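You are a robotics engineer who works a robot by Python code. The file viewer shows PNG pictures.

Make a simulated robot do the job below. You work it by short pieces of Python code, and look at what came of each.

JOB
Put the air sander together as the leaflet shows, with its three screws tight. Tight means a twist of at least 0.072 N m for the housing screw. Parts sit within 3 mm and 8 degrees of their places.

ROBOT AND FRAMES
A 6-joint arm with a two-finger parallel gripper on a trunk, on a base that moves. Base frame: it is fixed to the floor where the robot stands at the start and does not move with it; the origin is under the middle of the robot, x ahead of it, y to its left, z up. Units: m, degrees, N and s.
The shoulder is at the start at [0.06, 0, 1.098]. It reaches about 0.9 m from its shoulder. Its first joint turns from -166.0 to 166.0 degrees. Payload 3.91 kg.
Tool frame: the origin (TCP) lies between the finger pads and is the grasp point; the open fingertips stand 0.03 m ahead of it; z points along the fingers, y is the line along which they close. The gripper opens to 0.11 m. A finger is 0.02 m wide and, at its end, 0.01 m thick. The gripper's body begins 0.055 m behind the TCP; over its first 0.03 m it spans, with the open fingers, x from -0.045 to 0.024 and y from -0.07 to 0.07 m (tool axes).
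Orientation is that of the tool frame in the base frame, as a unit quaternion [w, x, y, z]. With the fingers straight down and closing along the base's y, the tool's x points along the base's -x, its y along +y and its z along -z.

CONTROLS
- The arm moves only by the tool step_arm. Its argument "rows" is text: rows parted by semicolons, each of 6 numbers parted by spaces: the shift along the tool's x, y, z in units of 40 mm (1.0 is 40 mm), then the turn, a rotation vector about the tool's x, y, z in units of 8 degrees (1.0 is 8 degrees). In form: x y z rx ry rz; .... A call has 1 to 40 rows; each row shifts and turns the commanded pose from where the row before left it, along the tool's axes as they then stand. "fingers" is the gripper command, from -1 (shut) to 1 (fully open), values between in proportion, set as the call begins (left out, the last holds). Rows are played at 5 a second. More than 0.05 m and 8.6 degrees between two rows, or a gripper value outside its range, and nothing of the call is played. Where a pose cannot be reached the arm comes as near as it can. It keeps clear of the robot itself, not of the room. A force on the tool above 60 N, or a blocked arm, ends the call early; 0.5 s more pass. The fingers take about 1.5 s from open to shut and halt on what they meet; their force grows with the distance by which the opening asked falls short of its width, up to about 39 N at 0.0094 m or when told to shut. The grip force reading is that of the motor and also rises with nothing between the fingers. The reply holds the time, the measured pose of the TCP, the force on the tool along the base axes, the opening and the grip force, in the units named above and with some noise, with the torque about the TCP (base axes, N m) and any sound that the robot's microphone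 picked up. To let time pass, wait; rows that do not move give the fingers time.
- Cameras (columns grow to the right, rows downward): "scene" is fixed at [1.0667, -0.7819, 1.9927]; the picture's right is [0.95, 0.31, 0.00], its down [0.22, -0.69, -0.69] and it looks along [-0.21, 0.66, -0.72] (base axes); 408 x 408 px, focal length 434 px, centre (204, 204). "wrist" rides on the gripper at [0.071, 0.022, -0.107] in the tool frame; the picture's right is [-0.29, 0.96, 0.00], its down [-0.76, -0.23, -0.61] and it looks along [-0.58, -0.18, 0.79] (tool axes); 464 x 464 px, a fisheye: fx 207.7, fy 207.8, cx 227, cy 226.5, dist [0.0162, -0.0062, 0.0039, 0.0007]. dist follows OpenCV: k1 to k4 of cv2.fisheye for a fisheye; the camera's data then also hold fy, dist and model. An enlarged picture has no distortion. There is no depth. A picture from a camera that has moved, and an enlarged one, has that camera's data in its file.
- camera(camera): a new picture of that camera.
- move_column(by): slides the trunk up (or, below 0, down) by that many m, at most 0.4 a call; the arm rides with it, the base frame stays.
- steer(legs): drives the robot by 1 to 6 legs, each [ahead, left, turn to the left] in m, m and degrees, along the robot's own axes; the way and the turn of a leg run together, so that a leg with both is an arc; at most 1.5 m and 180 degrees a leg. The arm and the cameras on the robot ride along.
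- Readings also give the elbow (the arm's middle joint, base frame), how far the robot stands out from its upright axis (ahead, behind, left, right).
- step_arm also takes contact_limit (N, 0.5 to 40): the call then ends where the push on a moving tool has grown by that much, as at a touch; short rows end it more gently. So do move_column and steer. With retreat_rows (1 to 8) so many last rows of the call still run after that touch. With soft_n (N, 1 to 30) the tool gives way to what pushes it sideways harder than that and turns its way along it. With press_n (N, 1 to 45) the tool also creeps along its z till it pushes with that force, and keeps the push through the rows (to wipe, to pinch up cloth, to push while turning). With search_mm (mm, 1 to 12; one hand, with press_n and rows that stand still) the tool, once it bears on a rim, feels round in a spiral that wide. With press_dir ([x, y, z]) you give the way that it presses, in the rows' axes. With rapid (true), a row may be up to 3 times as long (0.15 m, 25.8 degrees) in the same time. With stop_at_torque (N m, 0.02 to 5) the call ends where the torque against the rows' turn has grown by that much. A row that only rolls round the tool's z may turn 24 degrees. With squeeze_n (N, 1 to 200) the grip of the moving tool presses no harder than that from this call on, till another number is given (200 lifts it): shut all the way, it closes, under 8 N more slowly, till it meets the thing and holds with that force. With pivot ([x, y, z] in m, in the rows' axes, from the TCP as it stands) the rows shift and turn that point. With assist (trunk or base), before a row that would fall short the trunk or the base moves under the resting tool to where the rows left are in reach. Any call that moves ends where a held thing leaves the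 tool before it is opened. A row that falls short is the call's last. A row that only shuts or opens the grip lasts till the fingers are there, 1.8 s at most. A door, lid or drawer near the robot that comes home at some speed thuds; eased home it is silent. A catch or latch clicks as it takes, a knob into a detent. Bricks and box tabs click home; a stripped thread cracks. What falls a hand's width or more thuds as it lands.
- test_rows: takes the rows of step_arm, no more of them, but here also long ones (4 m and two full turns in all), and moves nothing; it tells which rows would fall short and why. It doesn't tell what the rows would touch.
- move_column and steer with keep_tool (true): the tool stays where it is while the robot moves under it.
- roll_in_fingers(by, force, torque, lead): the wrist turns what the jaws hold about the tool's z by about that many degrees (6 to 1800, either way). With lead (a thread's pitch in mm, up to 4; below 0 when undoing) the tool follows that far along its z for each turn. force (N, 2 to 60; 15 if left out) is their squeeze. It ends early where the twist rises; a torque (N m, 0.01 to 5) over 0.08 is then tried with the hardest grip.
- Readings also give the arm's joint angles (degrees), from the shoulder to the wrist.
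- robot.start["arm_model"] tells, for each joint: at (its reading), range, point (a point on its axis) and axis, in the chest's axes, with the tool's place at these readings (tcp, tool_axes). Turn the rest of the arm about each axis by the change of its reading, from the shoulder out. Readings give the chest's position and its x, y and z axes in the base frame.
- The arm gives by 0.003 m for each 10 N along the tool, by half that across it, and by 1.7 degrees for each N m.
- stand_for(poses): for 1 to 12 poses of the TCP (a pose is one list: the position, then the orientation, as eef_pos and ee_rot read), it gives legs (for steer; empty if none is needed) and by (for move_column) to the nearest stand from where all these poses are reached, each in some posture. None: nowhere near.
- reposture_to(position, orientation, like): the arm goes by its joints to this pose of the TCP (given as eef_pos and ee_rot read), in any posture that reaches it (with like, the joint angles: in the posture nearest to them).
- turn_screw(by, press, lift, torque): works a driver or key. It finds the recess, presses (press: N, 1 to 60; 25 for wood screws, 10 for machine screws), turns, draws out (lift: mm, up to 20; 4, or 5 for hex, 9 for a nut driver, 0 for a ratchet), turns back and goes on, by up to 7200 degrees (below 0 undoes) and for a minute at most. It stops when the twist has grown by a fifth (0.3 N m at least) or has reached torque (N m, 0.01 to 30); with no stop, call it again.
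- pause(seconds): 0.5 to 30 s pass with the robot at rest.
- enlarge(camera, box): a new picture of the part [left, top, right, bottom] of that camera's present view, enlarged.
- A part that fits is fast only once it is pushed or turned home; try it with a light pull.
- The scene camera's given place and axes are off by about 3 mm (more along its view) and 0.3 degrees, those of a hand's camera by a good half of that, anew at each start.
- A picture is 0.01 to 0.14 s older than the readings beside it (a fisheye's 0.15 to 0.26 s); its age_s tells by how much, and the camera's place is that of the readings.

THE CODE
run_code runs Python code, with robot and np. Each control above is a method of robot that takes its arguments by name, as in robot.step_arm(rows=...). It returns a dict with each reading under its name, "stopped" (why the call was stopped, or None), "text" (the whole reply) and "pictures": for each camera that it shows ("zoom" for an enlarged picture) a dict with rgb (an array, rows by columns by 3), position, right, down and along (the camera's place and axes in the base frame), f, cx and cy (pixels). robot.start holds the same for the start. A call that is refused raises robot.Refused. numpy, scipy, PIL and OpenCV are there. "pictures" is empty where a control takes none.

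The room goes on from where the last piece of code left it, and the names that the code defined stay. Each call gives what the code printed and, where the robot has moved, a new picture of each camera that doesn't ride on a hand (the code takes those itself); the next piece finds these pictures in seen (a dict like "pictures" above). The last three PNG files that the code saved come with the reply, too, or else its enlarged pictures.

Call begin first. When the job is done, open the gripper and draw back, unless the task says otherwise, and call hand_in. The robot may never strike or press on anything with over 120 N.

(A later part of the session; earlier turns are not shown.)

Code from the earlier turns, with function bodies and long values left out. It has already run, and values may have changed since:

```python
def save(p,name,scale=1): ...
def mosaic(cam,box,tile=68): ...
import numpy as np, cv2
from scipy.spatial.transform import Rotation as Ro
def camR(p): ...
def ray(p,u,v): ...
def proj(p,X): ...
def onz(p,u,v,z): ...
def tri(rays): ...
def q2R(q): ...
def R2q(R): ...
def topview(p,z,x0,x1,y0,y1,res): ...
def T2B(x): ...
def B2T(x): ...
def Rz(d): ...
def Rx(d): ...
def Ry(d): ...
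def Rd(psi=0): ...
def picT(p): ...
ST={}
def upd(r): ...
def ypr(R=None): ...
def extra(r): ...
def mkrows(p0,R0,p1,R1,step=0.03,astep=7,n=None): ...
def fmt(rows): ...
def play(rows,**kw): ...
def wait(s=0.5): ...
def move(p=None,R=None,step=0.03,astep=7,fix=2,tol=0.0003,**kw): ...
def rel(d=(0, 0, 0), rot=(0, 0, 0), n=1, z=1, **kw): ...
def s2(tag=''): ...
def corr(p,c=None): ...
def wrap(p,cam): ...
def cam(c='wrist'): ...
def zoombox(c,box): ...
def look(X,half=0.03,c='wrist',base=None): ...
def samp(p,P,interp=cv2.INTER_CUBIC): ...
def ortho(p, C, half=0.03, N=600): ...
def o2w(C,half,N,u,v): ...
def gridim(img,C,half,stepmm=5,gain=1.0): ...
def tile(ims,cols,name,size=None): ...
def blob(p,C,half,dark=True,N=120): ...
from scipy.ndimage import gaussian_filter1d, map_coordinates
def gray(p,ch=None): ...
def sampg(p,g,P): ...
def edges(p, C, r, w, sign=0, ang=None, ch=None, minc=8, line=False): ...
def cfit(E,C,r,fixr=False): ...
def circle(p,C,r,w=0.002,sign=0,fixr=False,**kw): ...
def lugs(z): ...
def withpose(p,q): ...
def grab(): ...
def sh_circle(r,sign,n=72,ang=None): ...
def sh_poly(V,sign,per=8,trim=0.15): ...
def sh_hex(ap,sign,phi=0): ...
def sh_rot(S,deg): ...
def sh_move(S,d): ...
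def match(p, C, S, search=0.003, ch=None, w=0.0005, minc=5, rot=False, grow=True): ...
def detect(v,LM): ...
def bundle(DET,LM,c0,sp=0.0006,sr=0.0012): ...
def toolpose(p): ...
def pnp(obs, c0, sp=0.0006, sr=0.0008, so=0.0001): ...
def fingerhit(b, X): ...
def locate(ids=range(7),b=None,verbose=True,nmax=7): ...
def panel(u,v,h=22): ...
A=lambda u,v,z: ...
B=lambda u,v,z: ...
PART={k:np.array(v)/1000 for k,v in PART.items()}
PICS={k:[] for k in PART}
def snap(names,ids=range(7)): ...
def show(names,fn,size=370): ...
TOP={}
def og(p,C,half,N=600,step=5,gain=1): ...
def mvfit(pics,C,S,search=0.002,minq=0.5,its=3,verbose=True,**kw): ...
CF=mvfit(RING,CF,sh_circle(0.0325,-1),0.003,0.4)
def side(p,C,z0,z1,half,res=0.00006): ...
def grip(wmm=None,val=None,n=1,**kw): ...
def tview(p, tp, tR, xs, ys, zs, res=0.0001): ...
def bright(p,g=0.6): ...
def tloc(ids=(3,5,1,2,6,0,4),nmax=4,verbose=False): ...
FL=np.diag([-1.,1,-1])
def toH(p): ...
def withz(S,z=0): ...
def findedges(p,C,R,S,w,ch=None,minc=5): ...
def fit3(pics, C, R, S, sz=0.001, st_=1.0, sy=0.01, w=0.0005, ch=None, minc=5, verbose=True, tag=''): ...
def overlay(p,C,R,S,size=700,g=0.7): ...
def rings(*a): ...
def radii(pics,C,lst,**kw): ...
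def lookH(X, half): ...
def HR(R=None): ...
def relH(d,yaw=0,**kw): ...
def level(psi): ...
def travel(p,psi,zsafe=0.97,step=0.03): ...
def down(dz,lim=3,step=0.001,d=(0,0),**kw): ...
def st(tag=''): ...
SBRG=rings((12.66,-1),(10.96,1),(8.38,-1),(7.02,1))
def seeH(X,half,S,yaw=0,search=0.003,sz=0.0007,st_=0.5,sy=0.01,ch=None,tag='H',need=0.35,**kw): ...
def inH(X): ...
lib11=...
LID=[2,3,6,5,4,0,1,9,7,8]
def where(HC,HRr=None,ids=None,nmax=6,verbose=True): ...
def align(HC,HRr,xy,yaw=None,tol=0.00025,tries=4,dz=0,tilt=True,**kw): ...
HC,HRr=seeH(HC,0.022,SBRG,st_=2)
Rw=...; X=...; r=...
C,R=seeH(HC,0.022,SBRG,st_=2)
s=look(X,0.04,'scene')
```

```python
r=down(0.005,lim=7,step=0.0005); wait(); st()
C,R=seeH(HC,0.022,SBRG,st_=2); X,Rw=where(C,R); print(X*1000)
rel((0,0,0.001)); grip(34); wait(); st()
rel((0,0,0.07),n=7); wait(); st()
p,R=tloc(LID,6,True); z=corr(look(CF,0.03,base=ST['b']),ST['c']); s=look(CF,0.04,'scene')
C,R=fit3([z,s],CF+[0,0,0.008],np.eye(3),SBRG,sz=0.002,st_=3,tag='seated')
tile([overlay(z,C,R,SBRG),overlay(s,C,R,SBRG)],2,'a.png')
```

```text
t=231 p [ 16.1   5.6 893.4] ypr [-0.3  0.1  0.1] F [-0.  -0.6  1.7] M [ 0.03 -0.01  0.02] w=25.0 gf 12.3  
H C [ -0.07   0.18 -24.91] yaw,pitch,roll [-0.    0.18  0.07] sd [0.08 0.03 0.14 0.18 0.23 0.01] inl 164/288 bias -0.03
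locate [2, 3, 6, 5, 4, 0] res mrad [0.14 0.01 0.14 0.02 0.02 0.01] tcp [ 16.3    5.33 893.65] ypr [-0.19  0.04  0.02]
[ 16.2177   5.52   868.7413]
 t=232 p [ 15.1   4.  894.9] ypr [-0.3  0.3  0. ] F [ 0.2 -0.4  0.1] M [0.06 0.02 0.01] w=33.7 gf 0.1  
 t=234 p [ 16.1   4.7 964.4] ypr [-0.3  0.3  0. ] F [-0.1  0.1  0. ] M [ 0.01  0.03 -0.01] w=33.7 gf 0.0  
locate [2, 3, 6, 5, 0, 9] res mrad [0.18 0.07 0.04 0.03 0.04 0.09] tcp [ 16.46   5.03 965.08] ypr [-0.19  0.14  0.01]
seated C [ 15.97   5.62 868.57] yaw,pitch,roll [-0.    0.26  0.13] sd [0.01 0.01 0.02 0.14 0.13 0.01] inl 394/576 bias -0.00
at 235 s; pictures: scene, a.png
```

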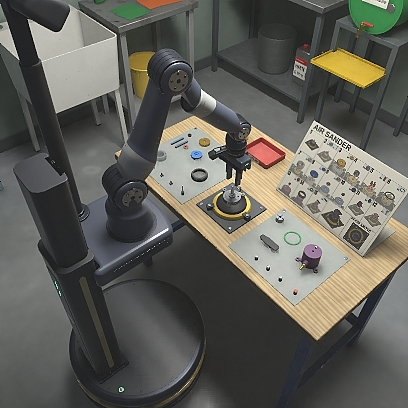

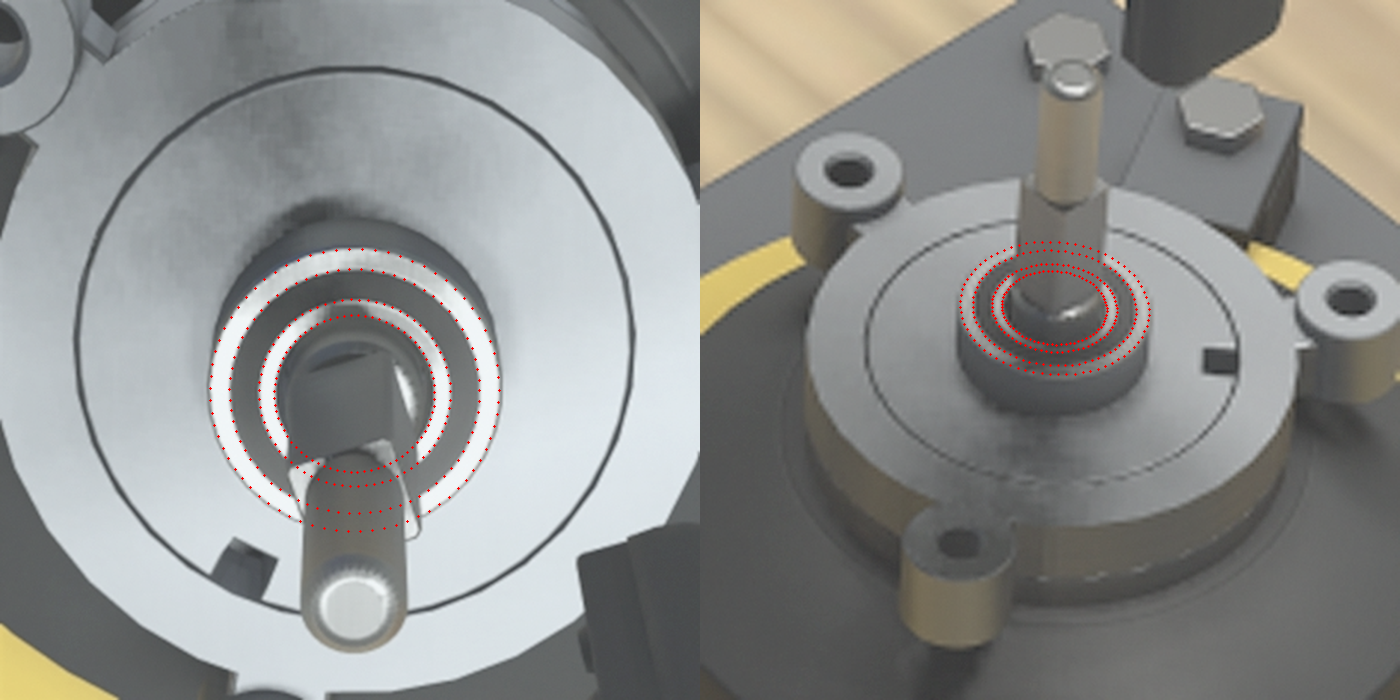

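```python
grip(60)
PINP=[]
for p,psi in [((-0.06,0.16,0.92),-45),((-0.05,0.2,0.92),45)]:
    travel(p,psi); wait(); st(); tloc([2,6,0,4,3,5],5,True); PINP.append(corr(look(PART['pin'][:3],0.032,base=ST['b']),ST['c']))
travel((-0.082,0.179,0.92),-45,zsafe=0.92); wait()
PINP.append(look(PART['pin'][:3],0.04,'scene'))
Cp=np.array([-0.0845,0.179,0.82])
tile([side(p,Cp,0.795,0.855,0.012,0.00007) for p in PINP],3,'a.png')
```

```text
t=240 p [-61.  161.3 920.5] ypr [-44.8   0.1   0.1] F [-0.3  0.4 -0.1] M [ 0.01 -0.01  0.01] w=60.0 gf 0.1  
no landmarks
 t=246 p [-50.4 200.  919.7] ypr [45.2 -0.1 -0.1] F [-0.2  0.1 -0.1] M [ 0.   -0.02  0.  ] w=60.0 gf 0.1  
locate [2, 6, 0, 4] res mrad [0.08 0.08 0.09 0.08] tcp [-50.13 200.68 919.56] ypr [45.23 -0.05 -0.14]
at 251 s; pictures: scene, a.png
```

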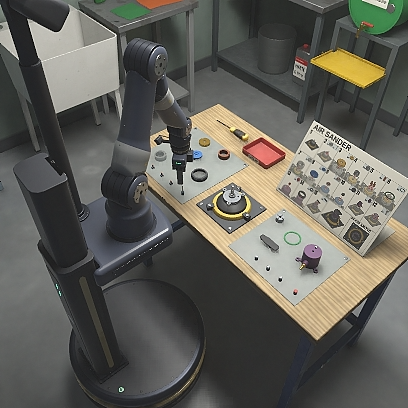

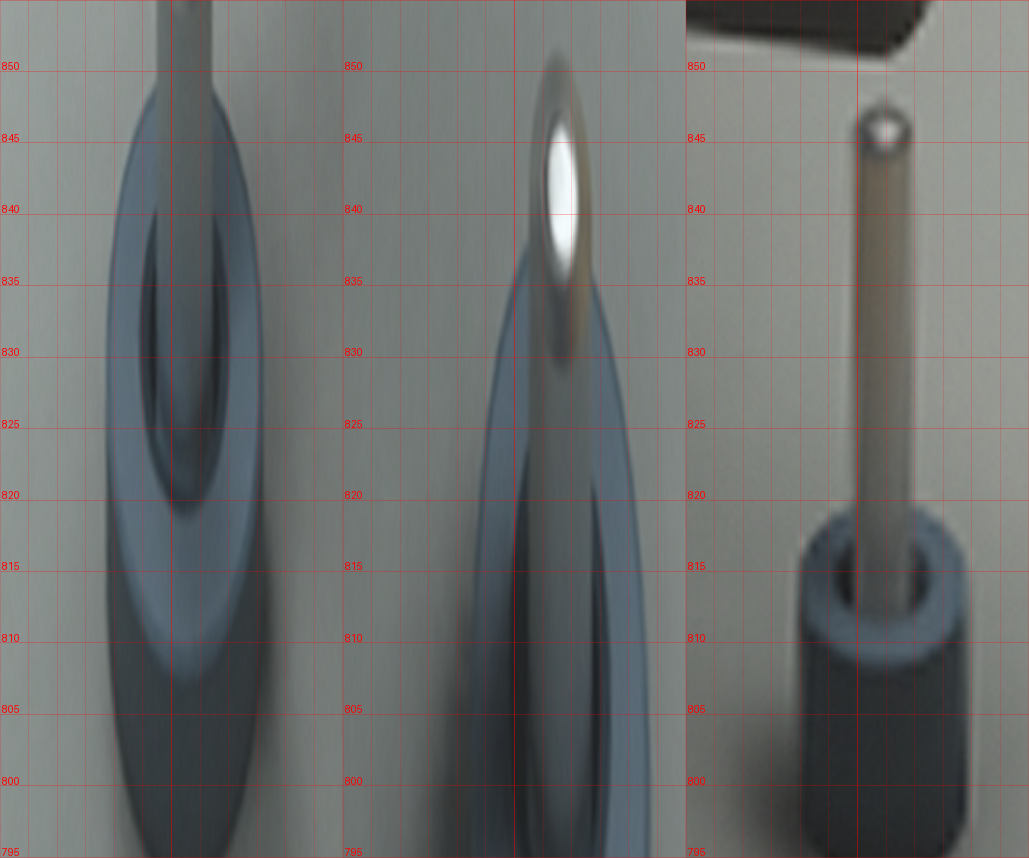

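```python
def side2ray(p,C,z1,half,res,u,v):
    d=(C-p['position'])[:2]; d/=np.linalg.norm(d); e=np.array([d[1],-d[0]]); s=u*res-half
    X=np.array([C[0]+s*e[0],C[1]+s*e[1],z1-v*res]); d=X-p['position']; return p['position'],d/np.linalg.norm(d)
X,e=tri([side2ray(PINP[1],Cp,0.855,0.012,0.00007,562-343,195),side2ray(PINP[2],Cp,0.855,0.012,0.00007,885-686,130)]); print(X*1000,e)
SHOLD=rings((5.4,0),(3.3,1))
H0=mvfit(PINP[:2],[X[0],X[1],0.8145],sh_circle(0.0033,1),0.002,0.3)
z=look(PART['pin'][:3],0.032); print(tri([ray(z,*proj(z,X)),side2ray(PINP[2],Cp,0.855,0.012,0.00007,885-686,130)]))
tile([overlay(p,np.array([X[0],X[1],X[2]]),np.eye(3),np.r_[withz(sh_circle(0.002,1,16),0),withz(sh_circle(0.0055,1,24),0.8145-X[2])],600) for p in PINP+[z]],2,'a.png')
PINTOP=X
```

```text
[-84.636  175.5033 848.6748] [2.6440595306618905e-05, 2.644059530668219e-05]
[-84.78 175.51 818.73] n 2 err [0.14 0.14] grow 0.07 turn 0.0
(array([-0.0846,  0.1755,  0.8487]), [1.2842404465978488e-05, 1.2842404466079947e-05])
at 251 s; pictures: a.png
```

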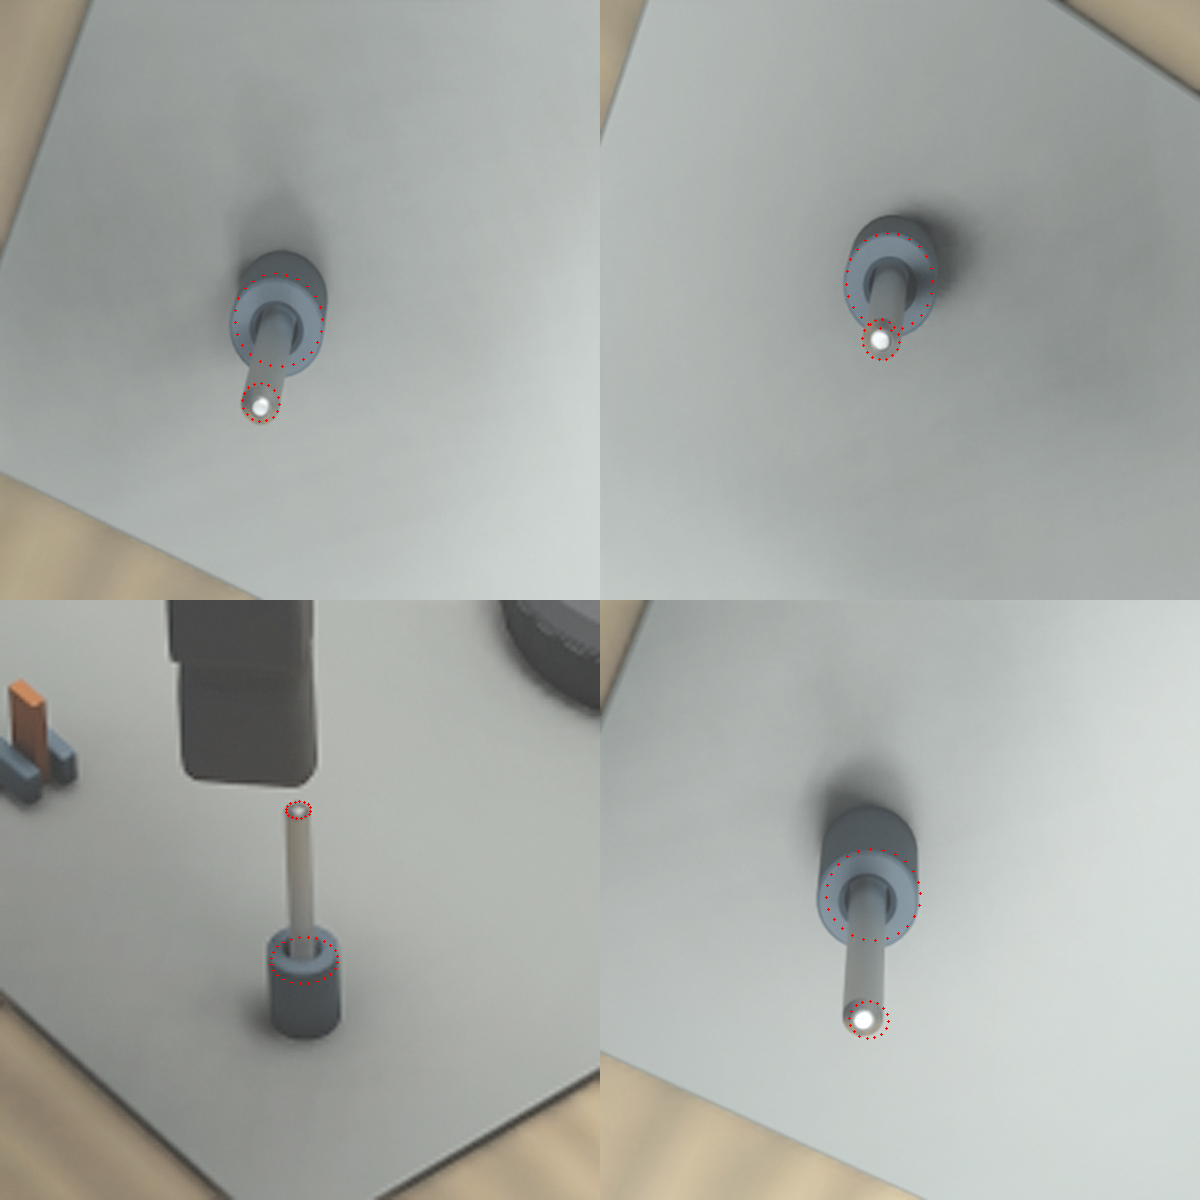

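```python
lib12=r'''
def rodobs(p,P0,P1,r,n=12,w=0.0015,ch=None):
    # sideways offsets of a rod's middle line, seen in one picture
    g=gray(p,ch); out=[]; ax=(P1-P0)/np.linalg.norm(P1-P0)
    for t in np.linspace(0,1,n):
        X=P0+(P1-P0)*t; v=X-p['position']; px=np.linalg.norm(v)/p['f']; e=np.cross(ax,v); e/=np.linalg.norm(e)
        s=np.arange(-r-w,r+w,0.00002); L=np.linalg.norm(P1-P0)/n/2
        val=np.mean([sampg(p,g,X+ax*k+s[:,None]*e) for k in np.linspace(-L,L,5)],0)
        if np.isnan(val).any(): continue
        d=np.abs(gaussian_filter1d(val,max(px*0.8/0.00002,1),order=1,mode='nearest'))*px/0.00002; k=int(round(2*r/0.00002))
        sc=np.sqrt(d[:-k]*d[k:]); i=int(np.argmax(sc)); out.append((t,X+e*(s[i]+r),e,sc[i],s[i]+r))
    return out
def rodfit(pics,P0,P1,r,rng=None,minsc=1.0,sp=0.002,**kw):
    # rng: for each picture the stretch (t0,t1) of the rod that is in sight; returns the two ends, moved sideways
    P0=np.array(P0,float); P1=np.array(P1,float); ax=(P1-P0)/np.linalg.norm(P1-P0); u=np.cross(ax,[0.3,1,0.1]); u/=np.linalg.norm(u); U=np.stack([u,np.cross(ax,u)],1)
    A=[];y=[]
    for k,p in enumerate(pics):
        t0,t1=rng[k] if rng else (0.05,0.95); o=rodobs(p,P0+(P1-P0)*t0,P0+(P1-P0)*t1,r,**kw); print('  offs',np.round([q[4]*1000 for q in o],2),'sc',np.round(np.median([q[3] for q in o]),1))
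        for t,X,e,sc,off in o:
            if sc<minsc: continue
            t=t0+(t1-t0)*t; A.append(np.r_[(1-t)*e@U,t*e@U]); y.append(off)
    A=np.array(A)/0.0001; y=np.array(y)/0.0001; W=np.ones(len(y))
    for _ in range(10):
        x=np.linalg.lstsq(np.r_[A*W[:,None],np.eye(4)/sp],np.r_[y*W,np.zeros(4)],rcond=None)[0]; W=1/np.sqrt(1+(y-A@x)**2)
    return P0+U@x[:2],P1+U@x[2:]
'''
exec(lib12)
grip(16)
rel(np.r_[PINTOP[:2],0.885]-ST['p'],level(-45),n=3); wait(); st()
def pinspot(zH):
    z=lookH([0,0,zH],0.015); h=toH(z); C,d=blob(h,np.array([0,0,zH]),0.004,dark=False,N=160); return C,d,h
C,d,h=pinspot(PINTOP[2]-ST['p'][2]); print(C*1000,d*1000)
im1=overlay(h,C,np.eye(3),sh_circle(0.002,1,24))
s=look(PINTOP,0.04,'scene'); tile([im1,s['rgb']],2,'a.png',700)
```

```text
t=255 p [-86.3 175.4 885.5] ypr [-45.3  -0.1  -0.1] F [ 0.  -0.3 -0.1] M [-0.02 -0.   -0.03] w=16.2 gf 0.1  
[  2.3235   0.8283 -36.8252] 1.8498192550829795
at 255 s; pictures: scene, a.png
```

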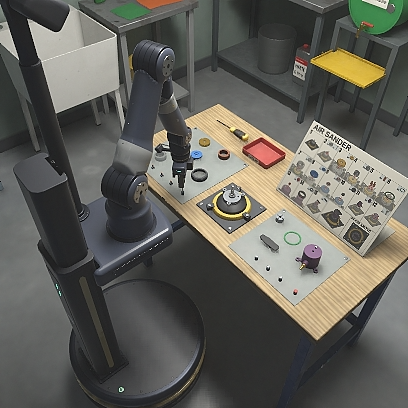

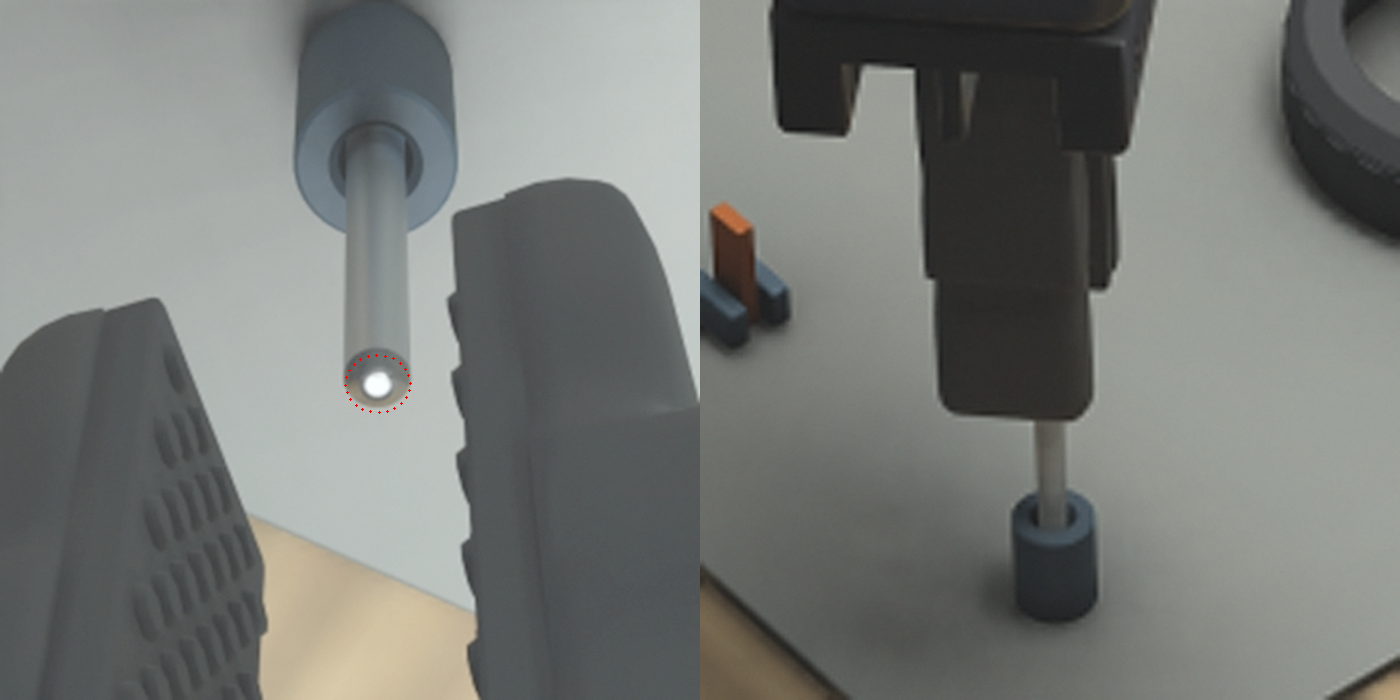

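```python
relH([C[0]+0.003,C[1]-0.00015,C[2]+0.0155],n=3); wait(); st()
z=lookH([-0.003,0,-0.0155],0.015); h=toH(z)
P0,P1=rodfit([h],[-0.003,0,-0.018],[-0.003,0,-0.043],0.002); print(P0*1000,P1*1000)
im1=overlay(h,np.array([-0.003,0,-0.0155]),np.eye(3),sh_circle(0.002,1,24))
tile([im1],1,'a.png',700)
```

```text
t=257 p [-80.6 172.6 863.7] ypr [-45.3  -0.1  -0.1] F [ 0.  -0.2  0.2] M [-0.01 -0.01  0.01] w=16.2 gf 0.0  
  offs [0.32 0.32 0.3  0.3  0.32 0.32 0.3  0.32 0.34 0.12 0.12 0.14] sc 5.7
[ -3.1144  -0.3503 -18.    ] [ -3.0489  -0.1498 -43.    ]
at 257 s; pictures: scene, a.png
```

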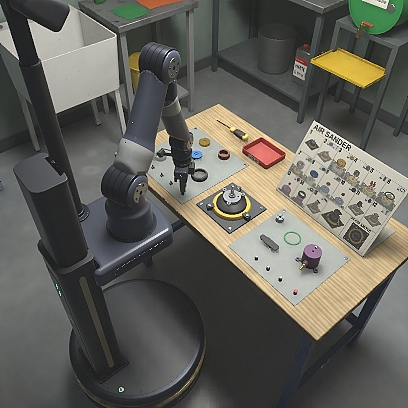

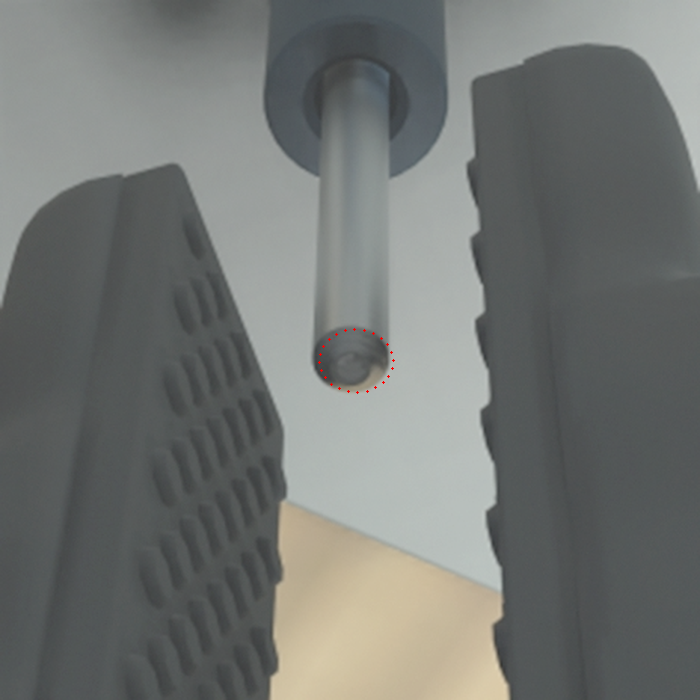

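```python
grip(val=-1,squeeze_n=15); wait(); st()
r=down(-0.022,lim=6,step=0.002); wait(); st()
rel((0,0,0.02),n=2); wait(); st()
z=lookH([-0.003,0,-0.045],0.025); h=toH(z); s=look(ST['p']+[0,0,-0.045],0.04,'scene')
tile([bright(h,0.7)['rgb'],s['rgb']],2,'a.png',700)
```

```text
t=258 p [-80.5 172.8 863.7] ypr [-45.2  -0.2  -0.1] F [0.1 0.5 1.5] M [0.02 0.01 0.  ] w=3.2 gf 13.6  
 t=261 p [-81.4 172.1 886.2] ypr [-45.2  -0.1  -0.2] F [-0.3 -0.2 -0.5] M [-0.01  0.01  0.01] w=3.2 gf 14.7  
 t=262 p [-81.2 172.5 906.8] ypr [-45.2  -0.1  -0.2] F [ 0.1  0.  -0.3] M [ 0.02 -0.01 -0.03] w=3.2 gf 14.6
at 262 s; pictures: scene, a.png
```

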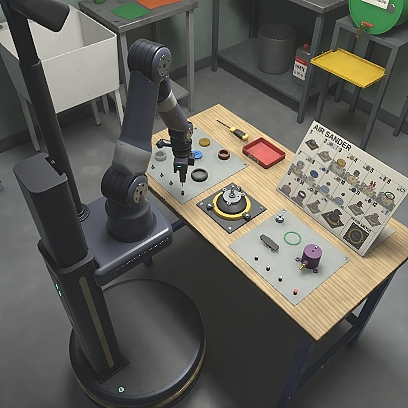

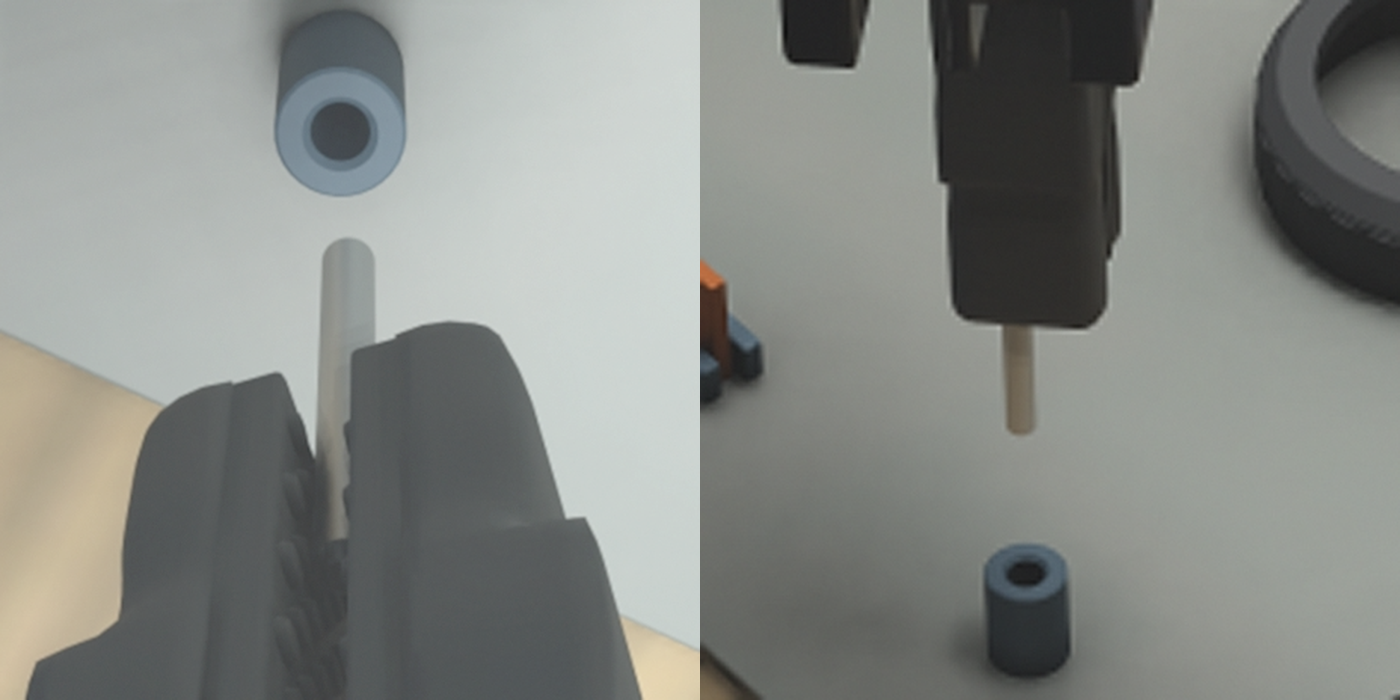

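```python
PH=np.array([0.0320,-0.0103,0.8605])
HP=np.array([-0.003,0.00015,-0.0625])
tgt=PH+[0,0,0.006]-Rz(-45)@HP
travel(tgt,-45,zsafe=0.995); wait(); st()
def pinnow(HP):
    X,H=where(HP); z=corr(look(X+[0,0,0.008],0.02,base=ST['b']),ST['c']); s=look(X+[0,0,0.008],0.04,'scene'); return X,H,z,s
X,H,z,s=pinnow(HP); print(X*1000)
P0,P1=rodfit([z,s],X,X+H[:,2]*0.03,0.002,rng=[(0.1,0.5),(0.1,0.65)]); print(P0*1000,P1*1000)
tile([side(z,P0,0.855,0.9,0.012,0.00006),side(s,P0,0.855,0.9,0.012,0.00006),bright(z,0.7)['rgb'],s['rgb']],4,'a.png')
```

```text
t=268 p [ 35.8 -12.2 927.2] ypr [-44.7   0.1   0.1] F [ 0.3  0.2 -0.3] M [-0.03  0.01  0.01] w=3.2 gf 14.1  
locate [2, 3, 6, 5, 4, 0] res mrad [0.03 0.06 0.11 0.07 0.08 0.04] tcp [ 35.37 -13.   927.9 ] ypr [-44.68   0.07   0.11]
[ 33.262  -10.6653 865.4074]
  offs [-0.24 -0.24 -0.24 -0.24 -0.24 -0.22 -0.22 -0.2  -0.2  -0.2  -0.22 -0.24] sc 12.7
  offs [0.54 0.6  0.66 0.74 0.58 0.64 0.56 0.58 0.64 0.68 0.56 0.38] sc 10.8
[ 32.775  -10.2633 865.4088] [ 32.9019 -10.3271 895.4086]
at 269 s; pictures: scene, a.png
```

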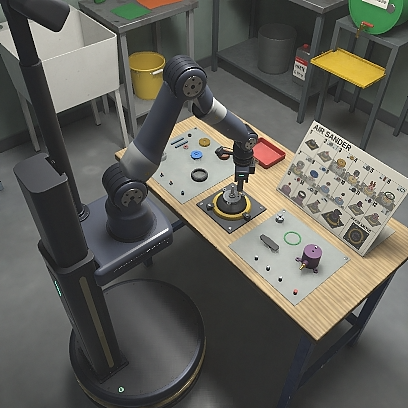

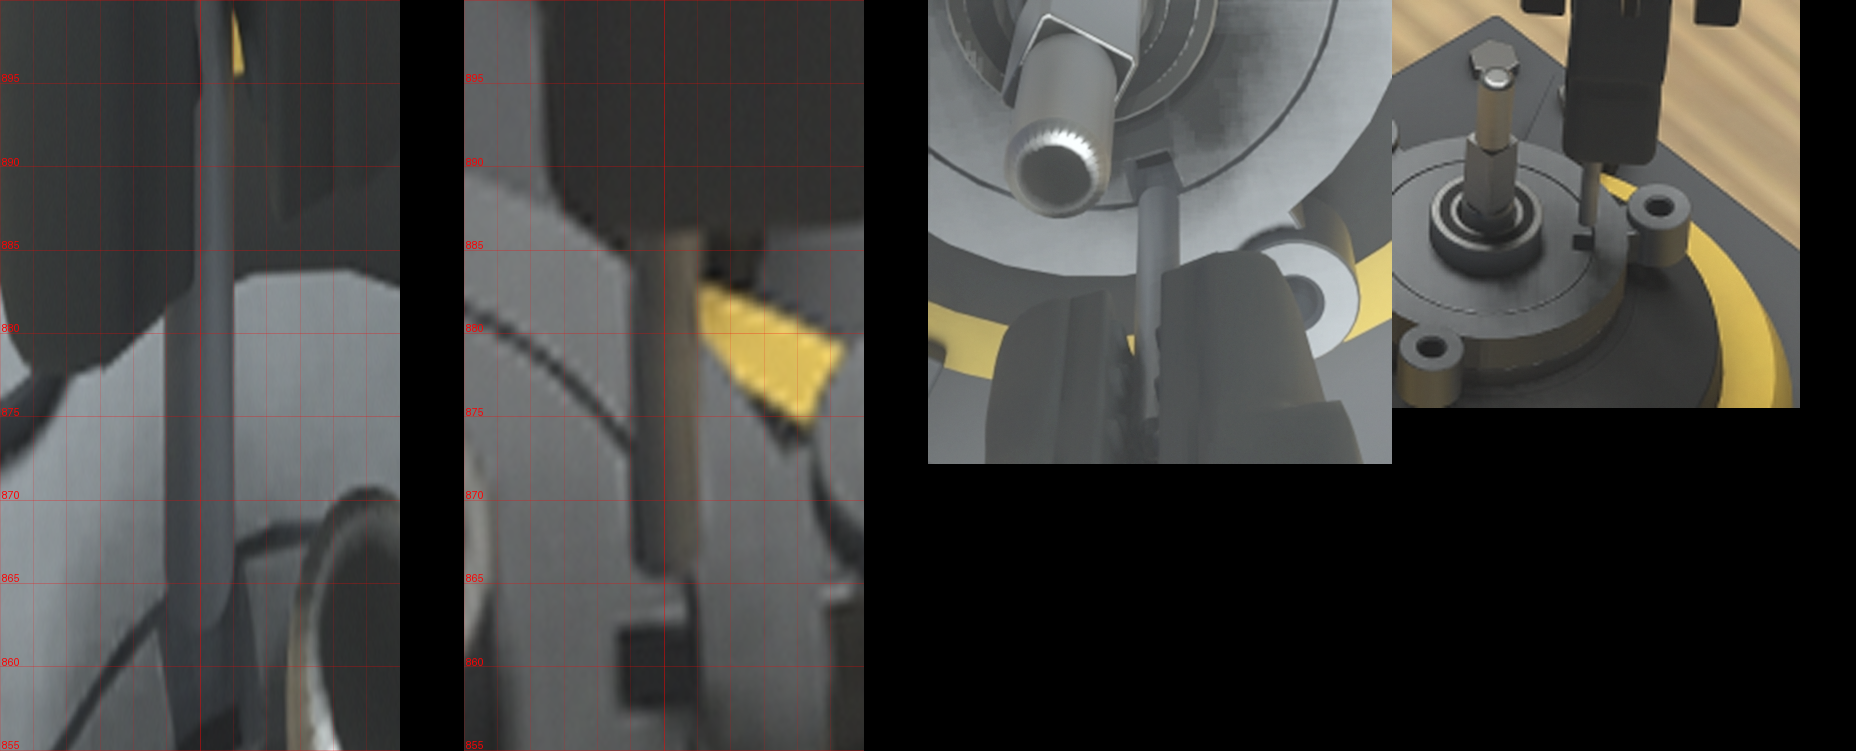

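```python
HP=H.T@(P0+[0,0,0.0005]-ST['tp']); print(HP*1000)
X,Rw=align(HP,np.eye(3),PH,tol=0.0004,tries=3)
r=down(X[2]-0.8605+0.012,lim=3,step=0.0006); wait(); st()
X,H,z,s=pinnow(HP); print(X*1000)
tile([bright(z,0.7)['rgb'],bright(s,0.7)['rgb']],2,'a.png',700)
```

```text
[ -3.6301   0.0936 -62.    ]
locate [2, 3, 6, 5, 4, 0] res mrad [0.03 0.06 0.11 0.07 0.08 0.04] tcp [ 35.37 -13.   927.9 ] ypr [-44.68   0.07   0.11]
  part [ 32.77 -10.26 865.91] ypr [-44.68   0.07   0.11] err [-0.77 -0.04]
locate [2, 3, 6, 5, 4, 0] res mrad [0.05 0.02 0.11 0.07 0.04 0.05] tcp [ 33.72 -12.78 928.01] ypr [-44.68   0.07   0.09]
  part [ 31.13 -10.07 866.02] ypr [-44.68   0.07   0.09] err [ 0.87 -0.23]
locate [2, 3, 6, 5, 4, 0] res mrad [0.05 0.05 0.05 0.05 0.03 0.04] tcp [ 35.24 -13.61 928.07] ypr [-44.68   0.07   0.09]
  part [ 32.64 -10.89 866.08] ypr [-44.68   0.07   0.09] err [-0.64  0.59]
 t=279 p [ 35.1 -12.6 912.3] ypr [-44.7   0.1   0.1] F [-0.5  0.6  2. ] M [ 0.01 -0.01 -0.01] w=3.2 gf 14.3  
locate [2, 3, 6, 5, 4, 0] res mrad [0.16 0.09 0.09 0.09 0.03 0.03] tcp [ 34.82 -13.57 912.39] ypr [-44.68   0.1    0.16]
[ 32.2001 -10.7843 850.397 ]
at 279 s; pictures: scene, a.png
```

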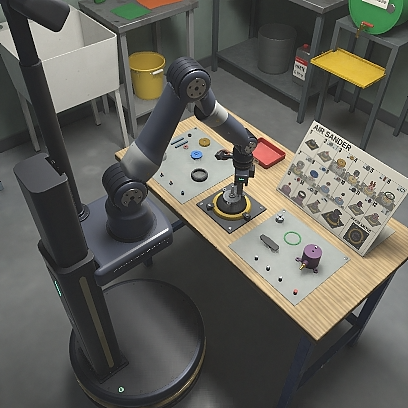

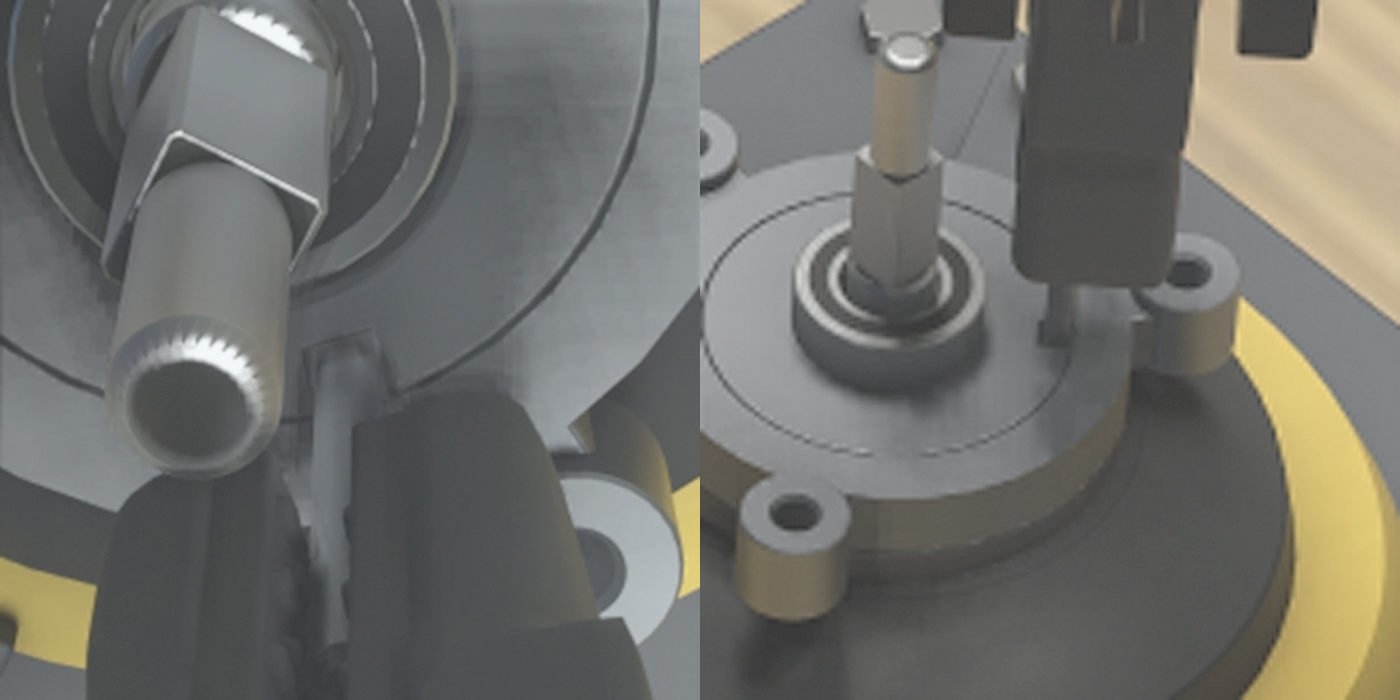

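```python
r=down(0.002,lim=5,step=0.0005); wait(); st()
rel((0,0,0.0015)); wait(); st()
grip(14); wait(); st()
rel((0,0,0.05),n=5); grip(66); wait(); st()
def pinstate(z0=0.862):
    tloc(LID,6,True); z=corr(look(PH+[0,0,0.02],0.025,base=ST['b']),ST['c']); s=look(PH+[0,0,0.02],0.04,'scene')
    P0,P1=rodfit([z,s],np.r_[PH[:2],z0],np.r_[PH[:2],0.897],0.002,w=0.0025); print('pin',P0*1000,P1*1000)
    return P0,P1,z,s
rel((0.015,-0.015,0.0)); wait()
P0,P1,z,s=pinstate()
tile([side(z,P0,0.855,0.905,0.012,0.00007),side(s,P0,0.855,0.905,0.012,0.00007),bright(z,0.7)['rgb'],s['rgb']],4,'a.png')
```

```text
t=280 p [ 35.4 -12.5 912.3] ypr [-44.7   0.2   0.1] F [-0.9 -0.1  4.6] M [-0.02  0.06  0.  ] w=3.3 gf 14.6  
 t=282 p [ 35.1 -12.3 912.3] ypr [-44.7   0.1   0.2] F [-0.3  0.1  1.5] M [ 0.04  0.04 -0.01] w=3.2 gf 14.8  
 t=283 p [ 35.  -13.6 912.7] ypr [-44.7   0.1   0.2] F [-0.  -0.1  0.1] M [ 0.01 -0.01 -0.02] w=14.2 gf 0.1  
 t=286 p [ 36.1 -13.6 962.3] ypr [-44.7   0.2   0.1] F [0.3 0.2 0.1] M [-0.01  0.05 -0.02] w=66.0 gf 0.1  
locate [2, 3, 6, 5, 4, 0] res mrad [0.05 0.03 0.06 0.05 0.01 0.03] tcp [ 50.02 -27.9  962.01] ypr [-44.68   0.2    0.08]
  offs [0.42 0.68 0.32 0.22 0.22 0.2  0.2  0.18 0.2  0.2  0.2  0.2 ] sc 8.7
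  offs [-0.36 -0.24 -0.24 -0.34 -0.22 -0.18 -0.36 -0.2   1.72 -1.32 -1.92 -2.26] sc 12.5
pin [ 32.369  -10.3551 862.    ] [ 32.184  -10.3791 897.    ]
at 287 s; pictures: scene, a.png
```

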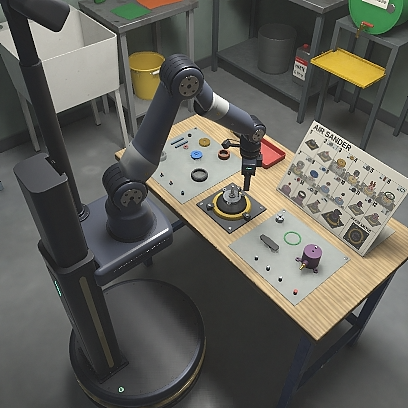

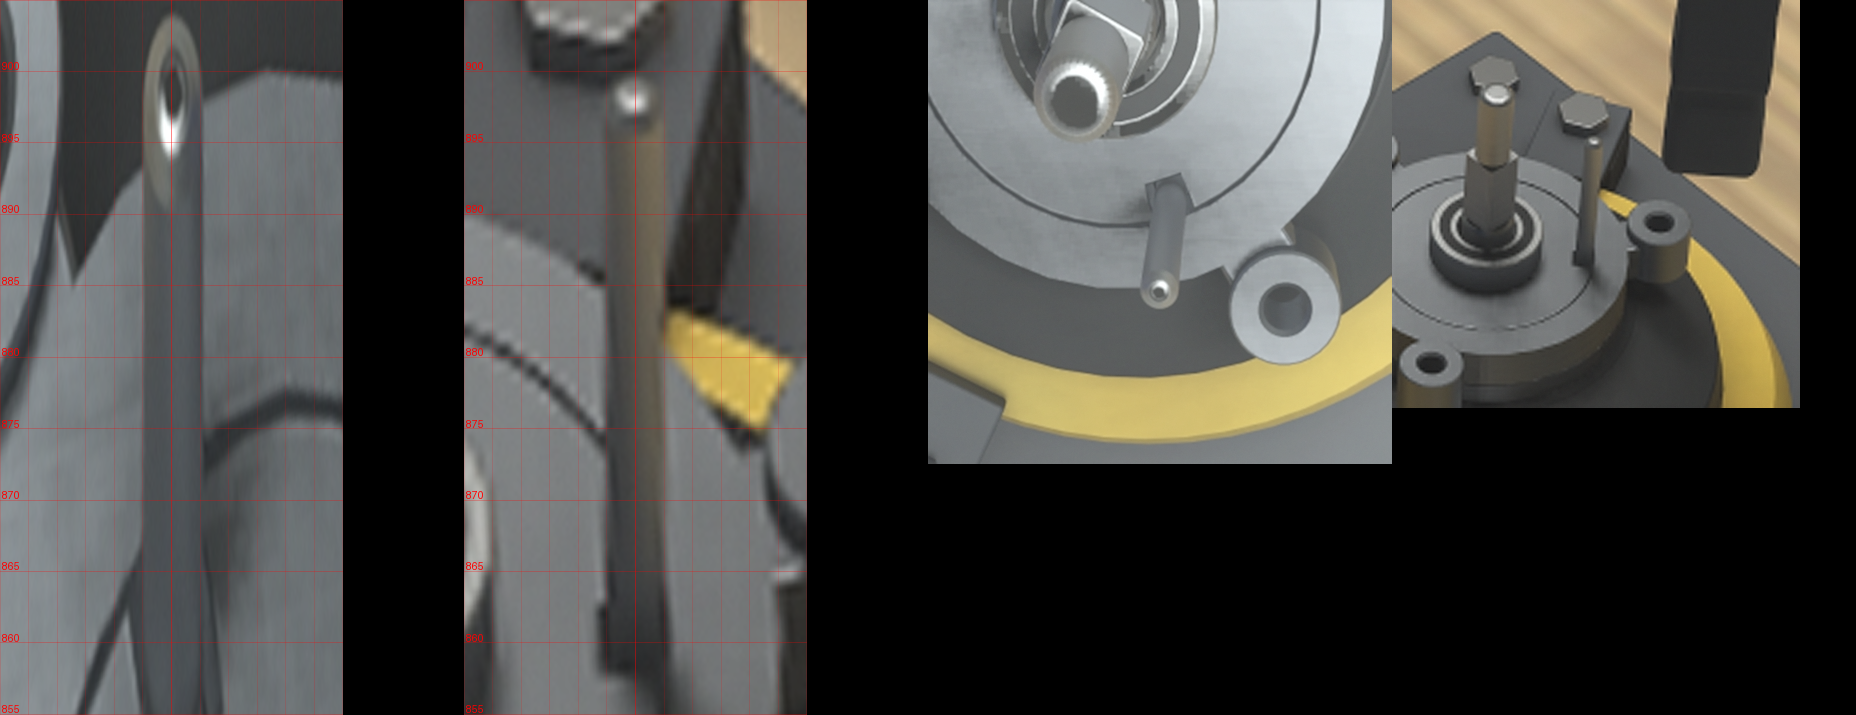

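```python
def seg(a,b,n,sign,k=8):
    a=np.array(a,float)/1000; b=np.array(b,float)/1000; return np.array([np.r_[a+(b-a)*t,n,sign] for t in np.linspace(0,1,k)])
def notch(hw=2.42,x0=20.5,x1=24.3): return np.r_[seg((x0+.5,hw),(x1,hw),(0,-1),0,10),seg((x0+.5,-hw),(x1,-hw),(0,1),0,10),seg((x0,-hw+.5),(x0,hw-.5),(1,0),0,10)]
SGOLD=np.r_[sh_circle(0.025,0,ang=np.arange(9,352,3)),sh_circle(0.0066,0,40),notch()]
C=mvfit(PICS['gold'],TOP['gold'],sh_rot(SGOLD,68.3),0.003,0.3,rot=True); TOP['gold']=C
radii(PICS['gold'],C,[(25,0),(6.6,0)])
travel([*C[:2],0.875],68,zsafe=0.97); wait(); st()
C,R=seeH(inH(TOP['gold']),0.035,SGOLD,sy=3)
overlay(ST['h'],C,R,SGOLD,900).save('a.png')
```

```text
[185.56 366.69 813.  ] n 3 err [0.56 0.9  0.53] grow 0.09 turn 0.52
25 0 [np.float64(25.1), np.float64(25.15), np.float64(25.0)]
6.6 0 [np.float64(6.68), np.float64(6.67), np.float64(6.65)]
 t=294 p [183.3 367.2 874. ] ypr [67.9 -0.2 -0.1] F [-0.   0.2  0.2] M [ 0.01 -0.02  0.05] w=66.0 gf 0.0  
H C [ -1.42  -1.17 -61.02] yaw,pitch,roll [0.77 0.01 0.14] sd [0.04 0.02 0.09 0.11 0.12 0.08] inl 142/185 bias -0.00
at 294 s; pictures: scene, a.png
```

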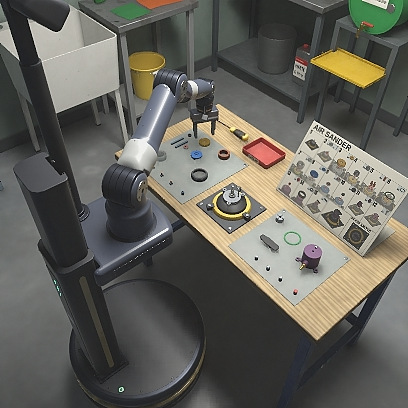

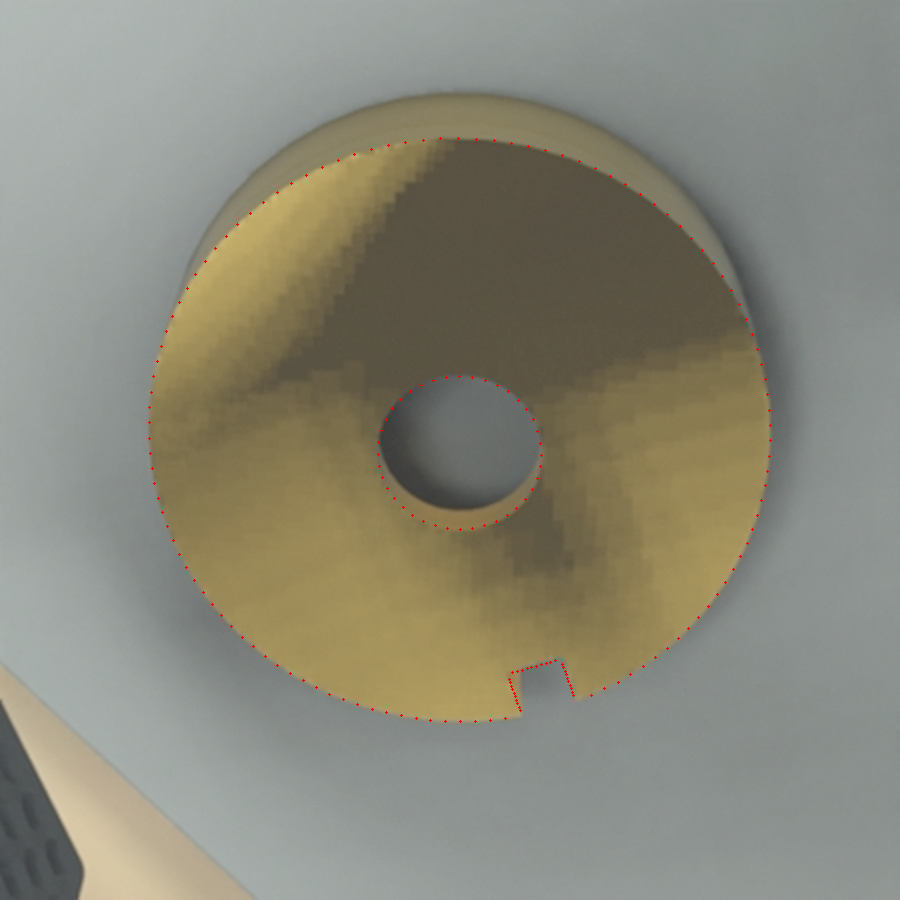

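```python
def yawof(R): return Ro.from_matrix(R).as_euler('zyx',degrees=True)[0]
def pick(C,R,S,half,ztop,sq,xoff=0.0,yaw=None,lift=0.03,sy=3,tol=0.0007,**kw):
    y=0 if yaw is None else yawof(R)-yaw; y0=yawof(R)-y
    relH([C[0]-xoff,C[1]-0.00015,C[2]-ztop],y,n=max(2,int(np.ceil(abs(C[2]-ztop)/0.008))),contact_limit=6); wait(); st()
    if ST['r']['stopped']: raise RuntimeError('stopped')
    C,R=seeH([xoff,0,ztop],half,S,yaw=y0,sy=sy,**kw)
    if abs(C[1]-0.00015)>tol: relH([0,(C[1]-0.00015)*0.8,0]); wait(); C,R=seeH([C[0],0,ztop],half,S,yaw=y0,sy=sy,**kw)
    grip(val=-1,squeeze_n=sq); wait(); st()
    down(-lift,lim=10,step=0.003); wait(); st()
    return seeH(C,half,S,yaw=yawof(R),st_=2,sy=sy,**kw)
HC,HRr=pick(C,R,SGOLD,0.035,-0.0247,20,yaw=0)
overlay(ST['h'],HC,HRr,SGOLD,900).save('a.png')
```

```text
t=297 p [185.4 364.5 837.8] ypr [68.9 -0.1 -0.1] F [-0.2 -0.1 -0. ] M [ 0.01 -0.01  0.03] w=66.0 gf 0.0  
H C [ -0.2    0.09 -23.54] yaw,pitch,roll [-0.05 -0.03  0.12] sd [0.04 0.02 0.09 0.11 0.1  0.08] inl 122/185 bias 0.00
 t=298 p [185.5 364.  837.8] ypr [69.  -0.1 -0.1] F [-0.5  0.1 -0.1] M [-0.    0.06 -0.02] w=49.7 gf 19.3  
 t=301 p [186.1 364.7 868.5] ypr [69.  -0.1 -0.1] F [-0.2 -0.  -1.5] M [ 0.02  0.04 -0.01] w=49.7 gf 19.4  
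H C [  0.39   0.18 -23.66] yaw,pitch,roll [0.01 0.05 0.06] sd [0.04 0.02 0.08 0.08 0.1  0.07] inl 138/185 bias -0.00
at 301 s; pictures: scene, a.png
```

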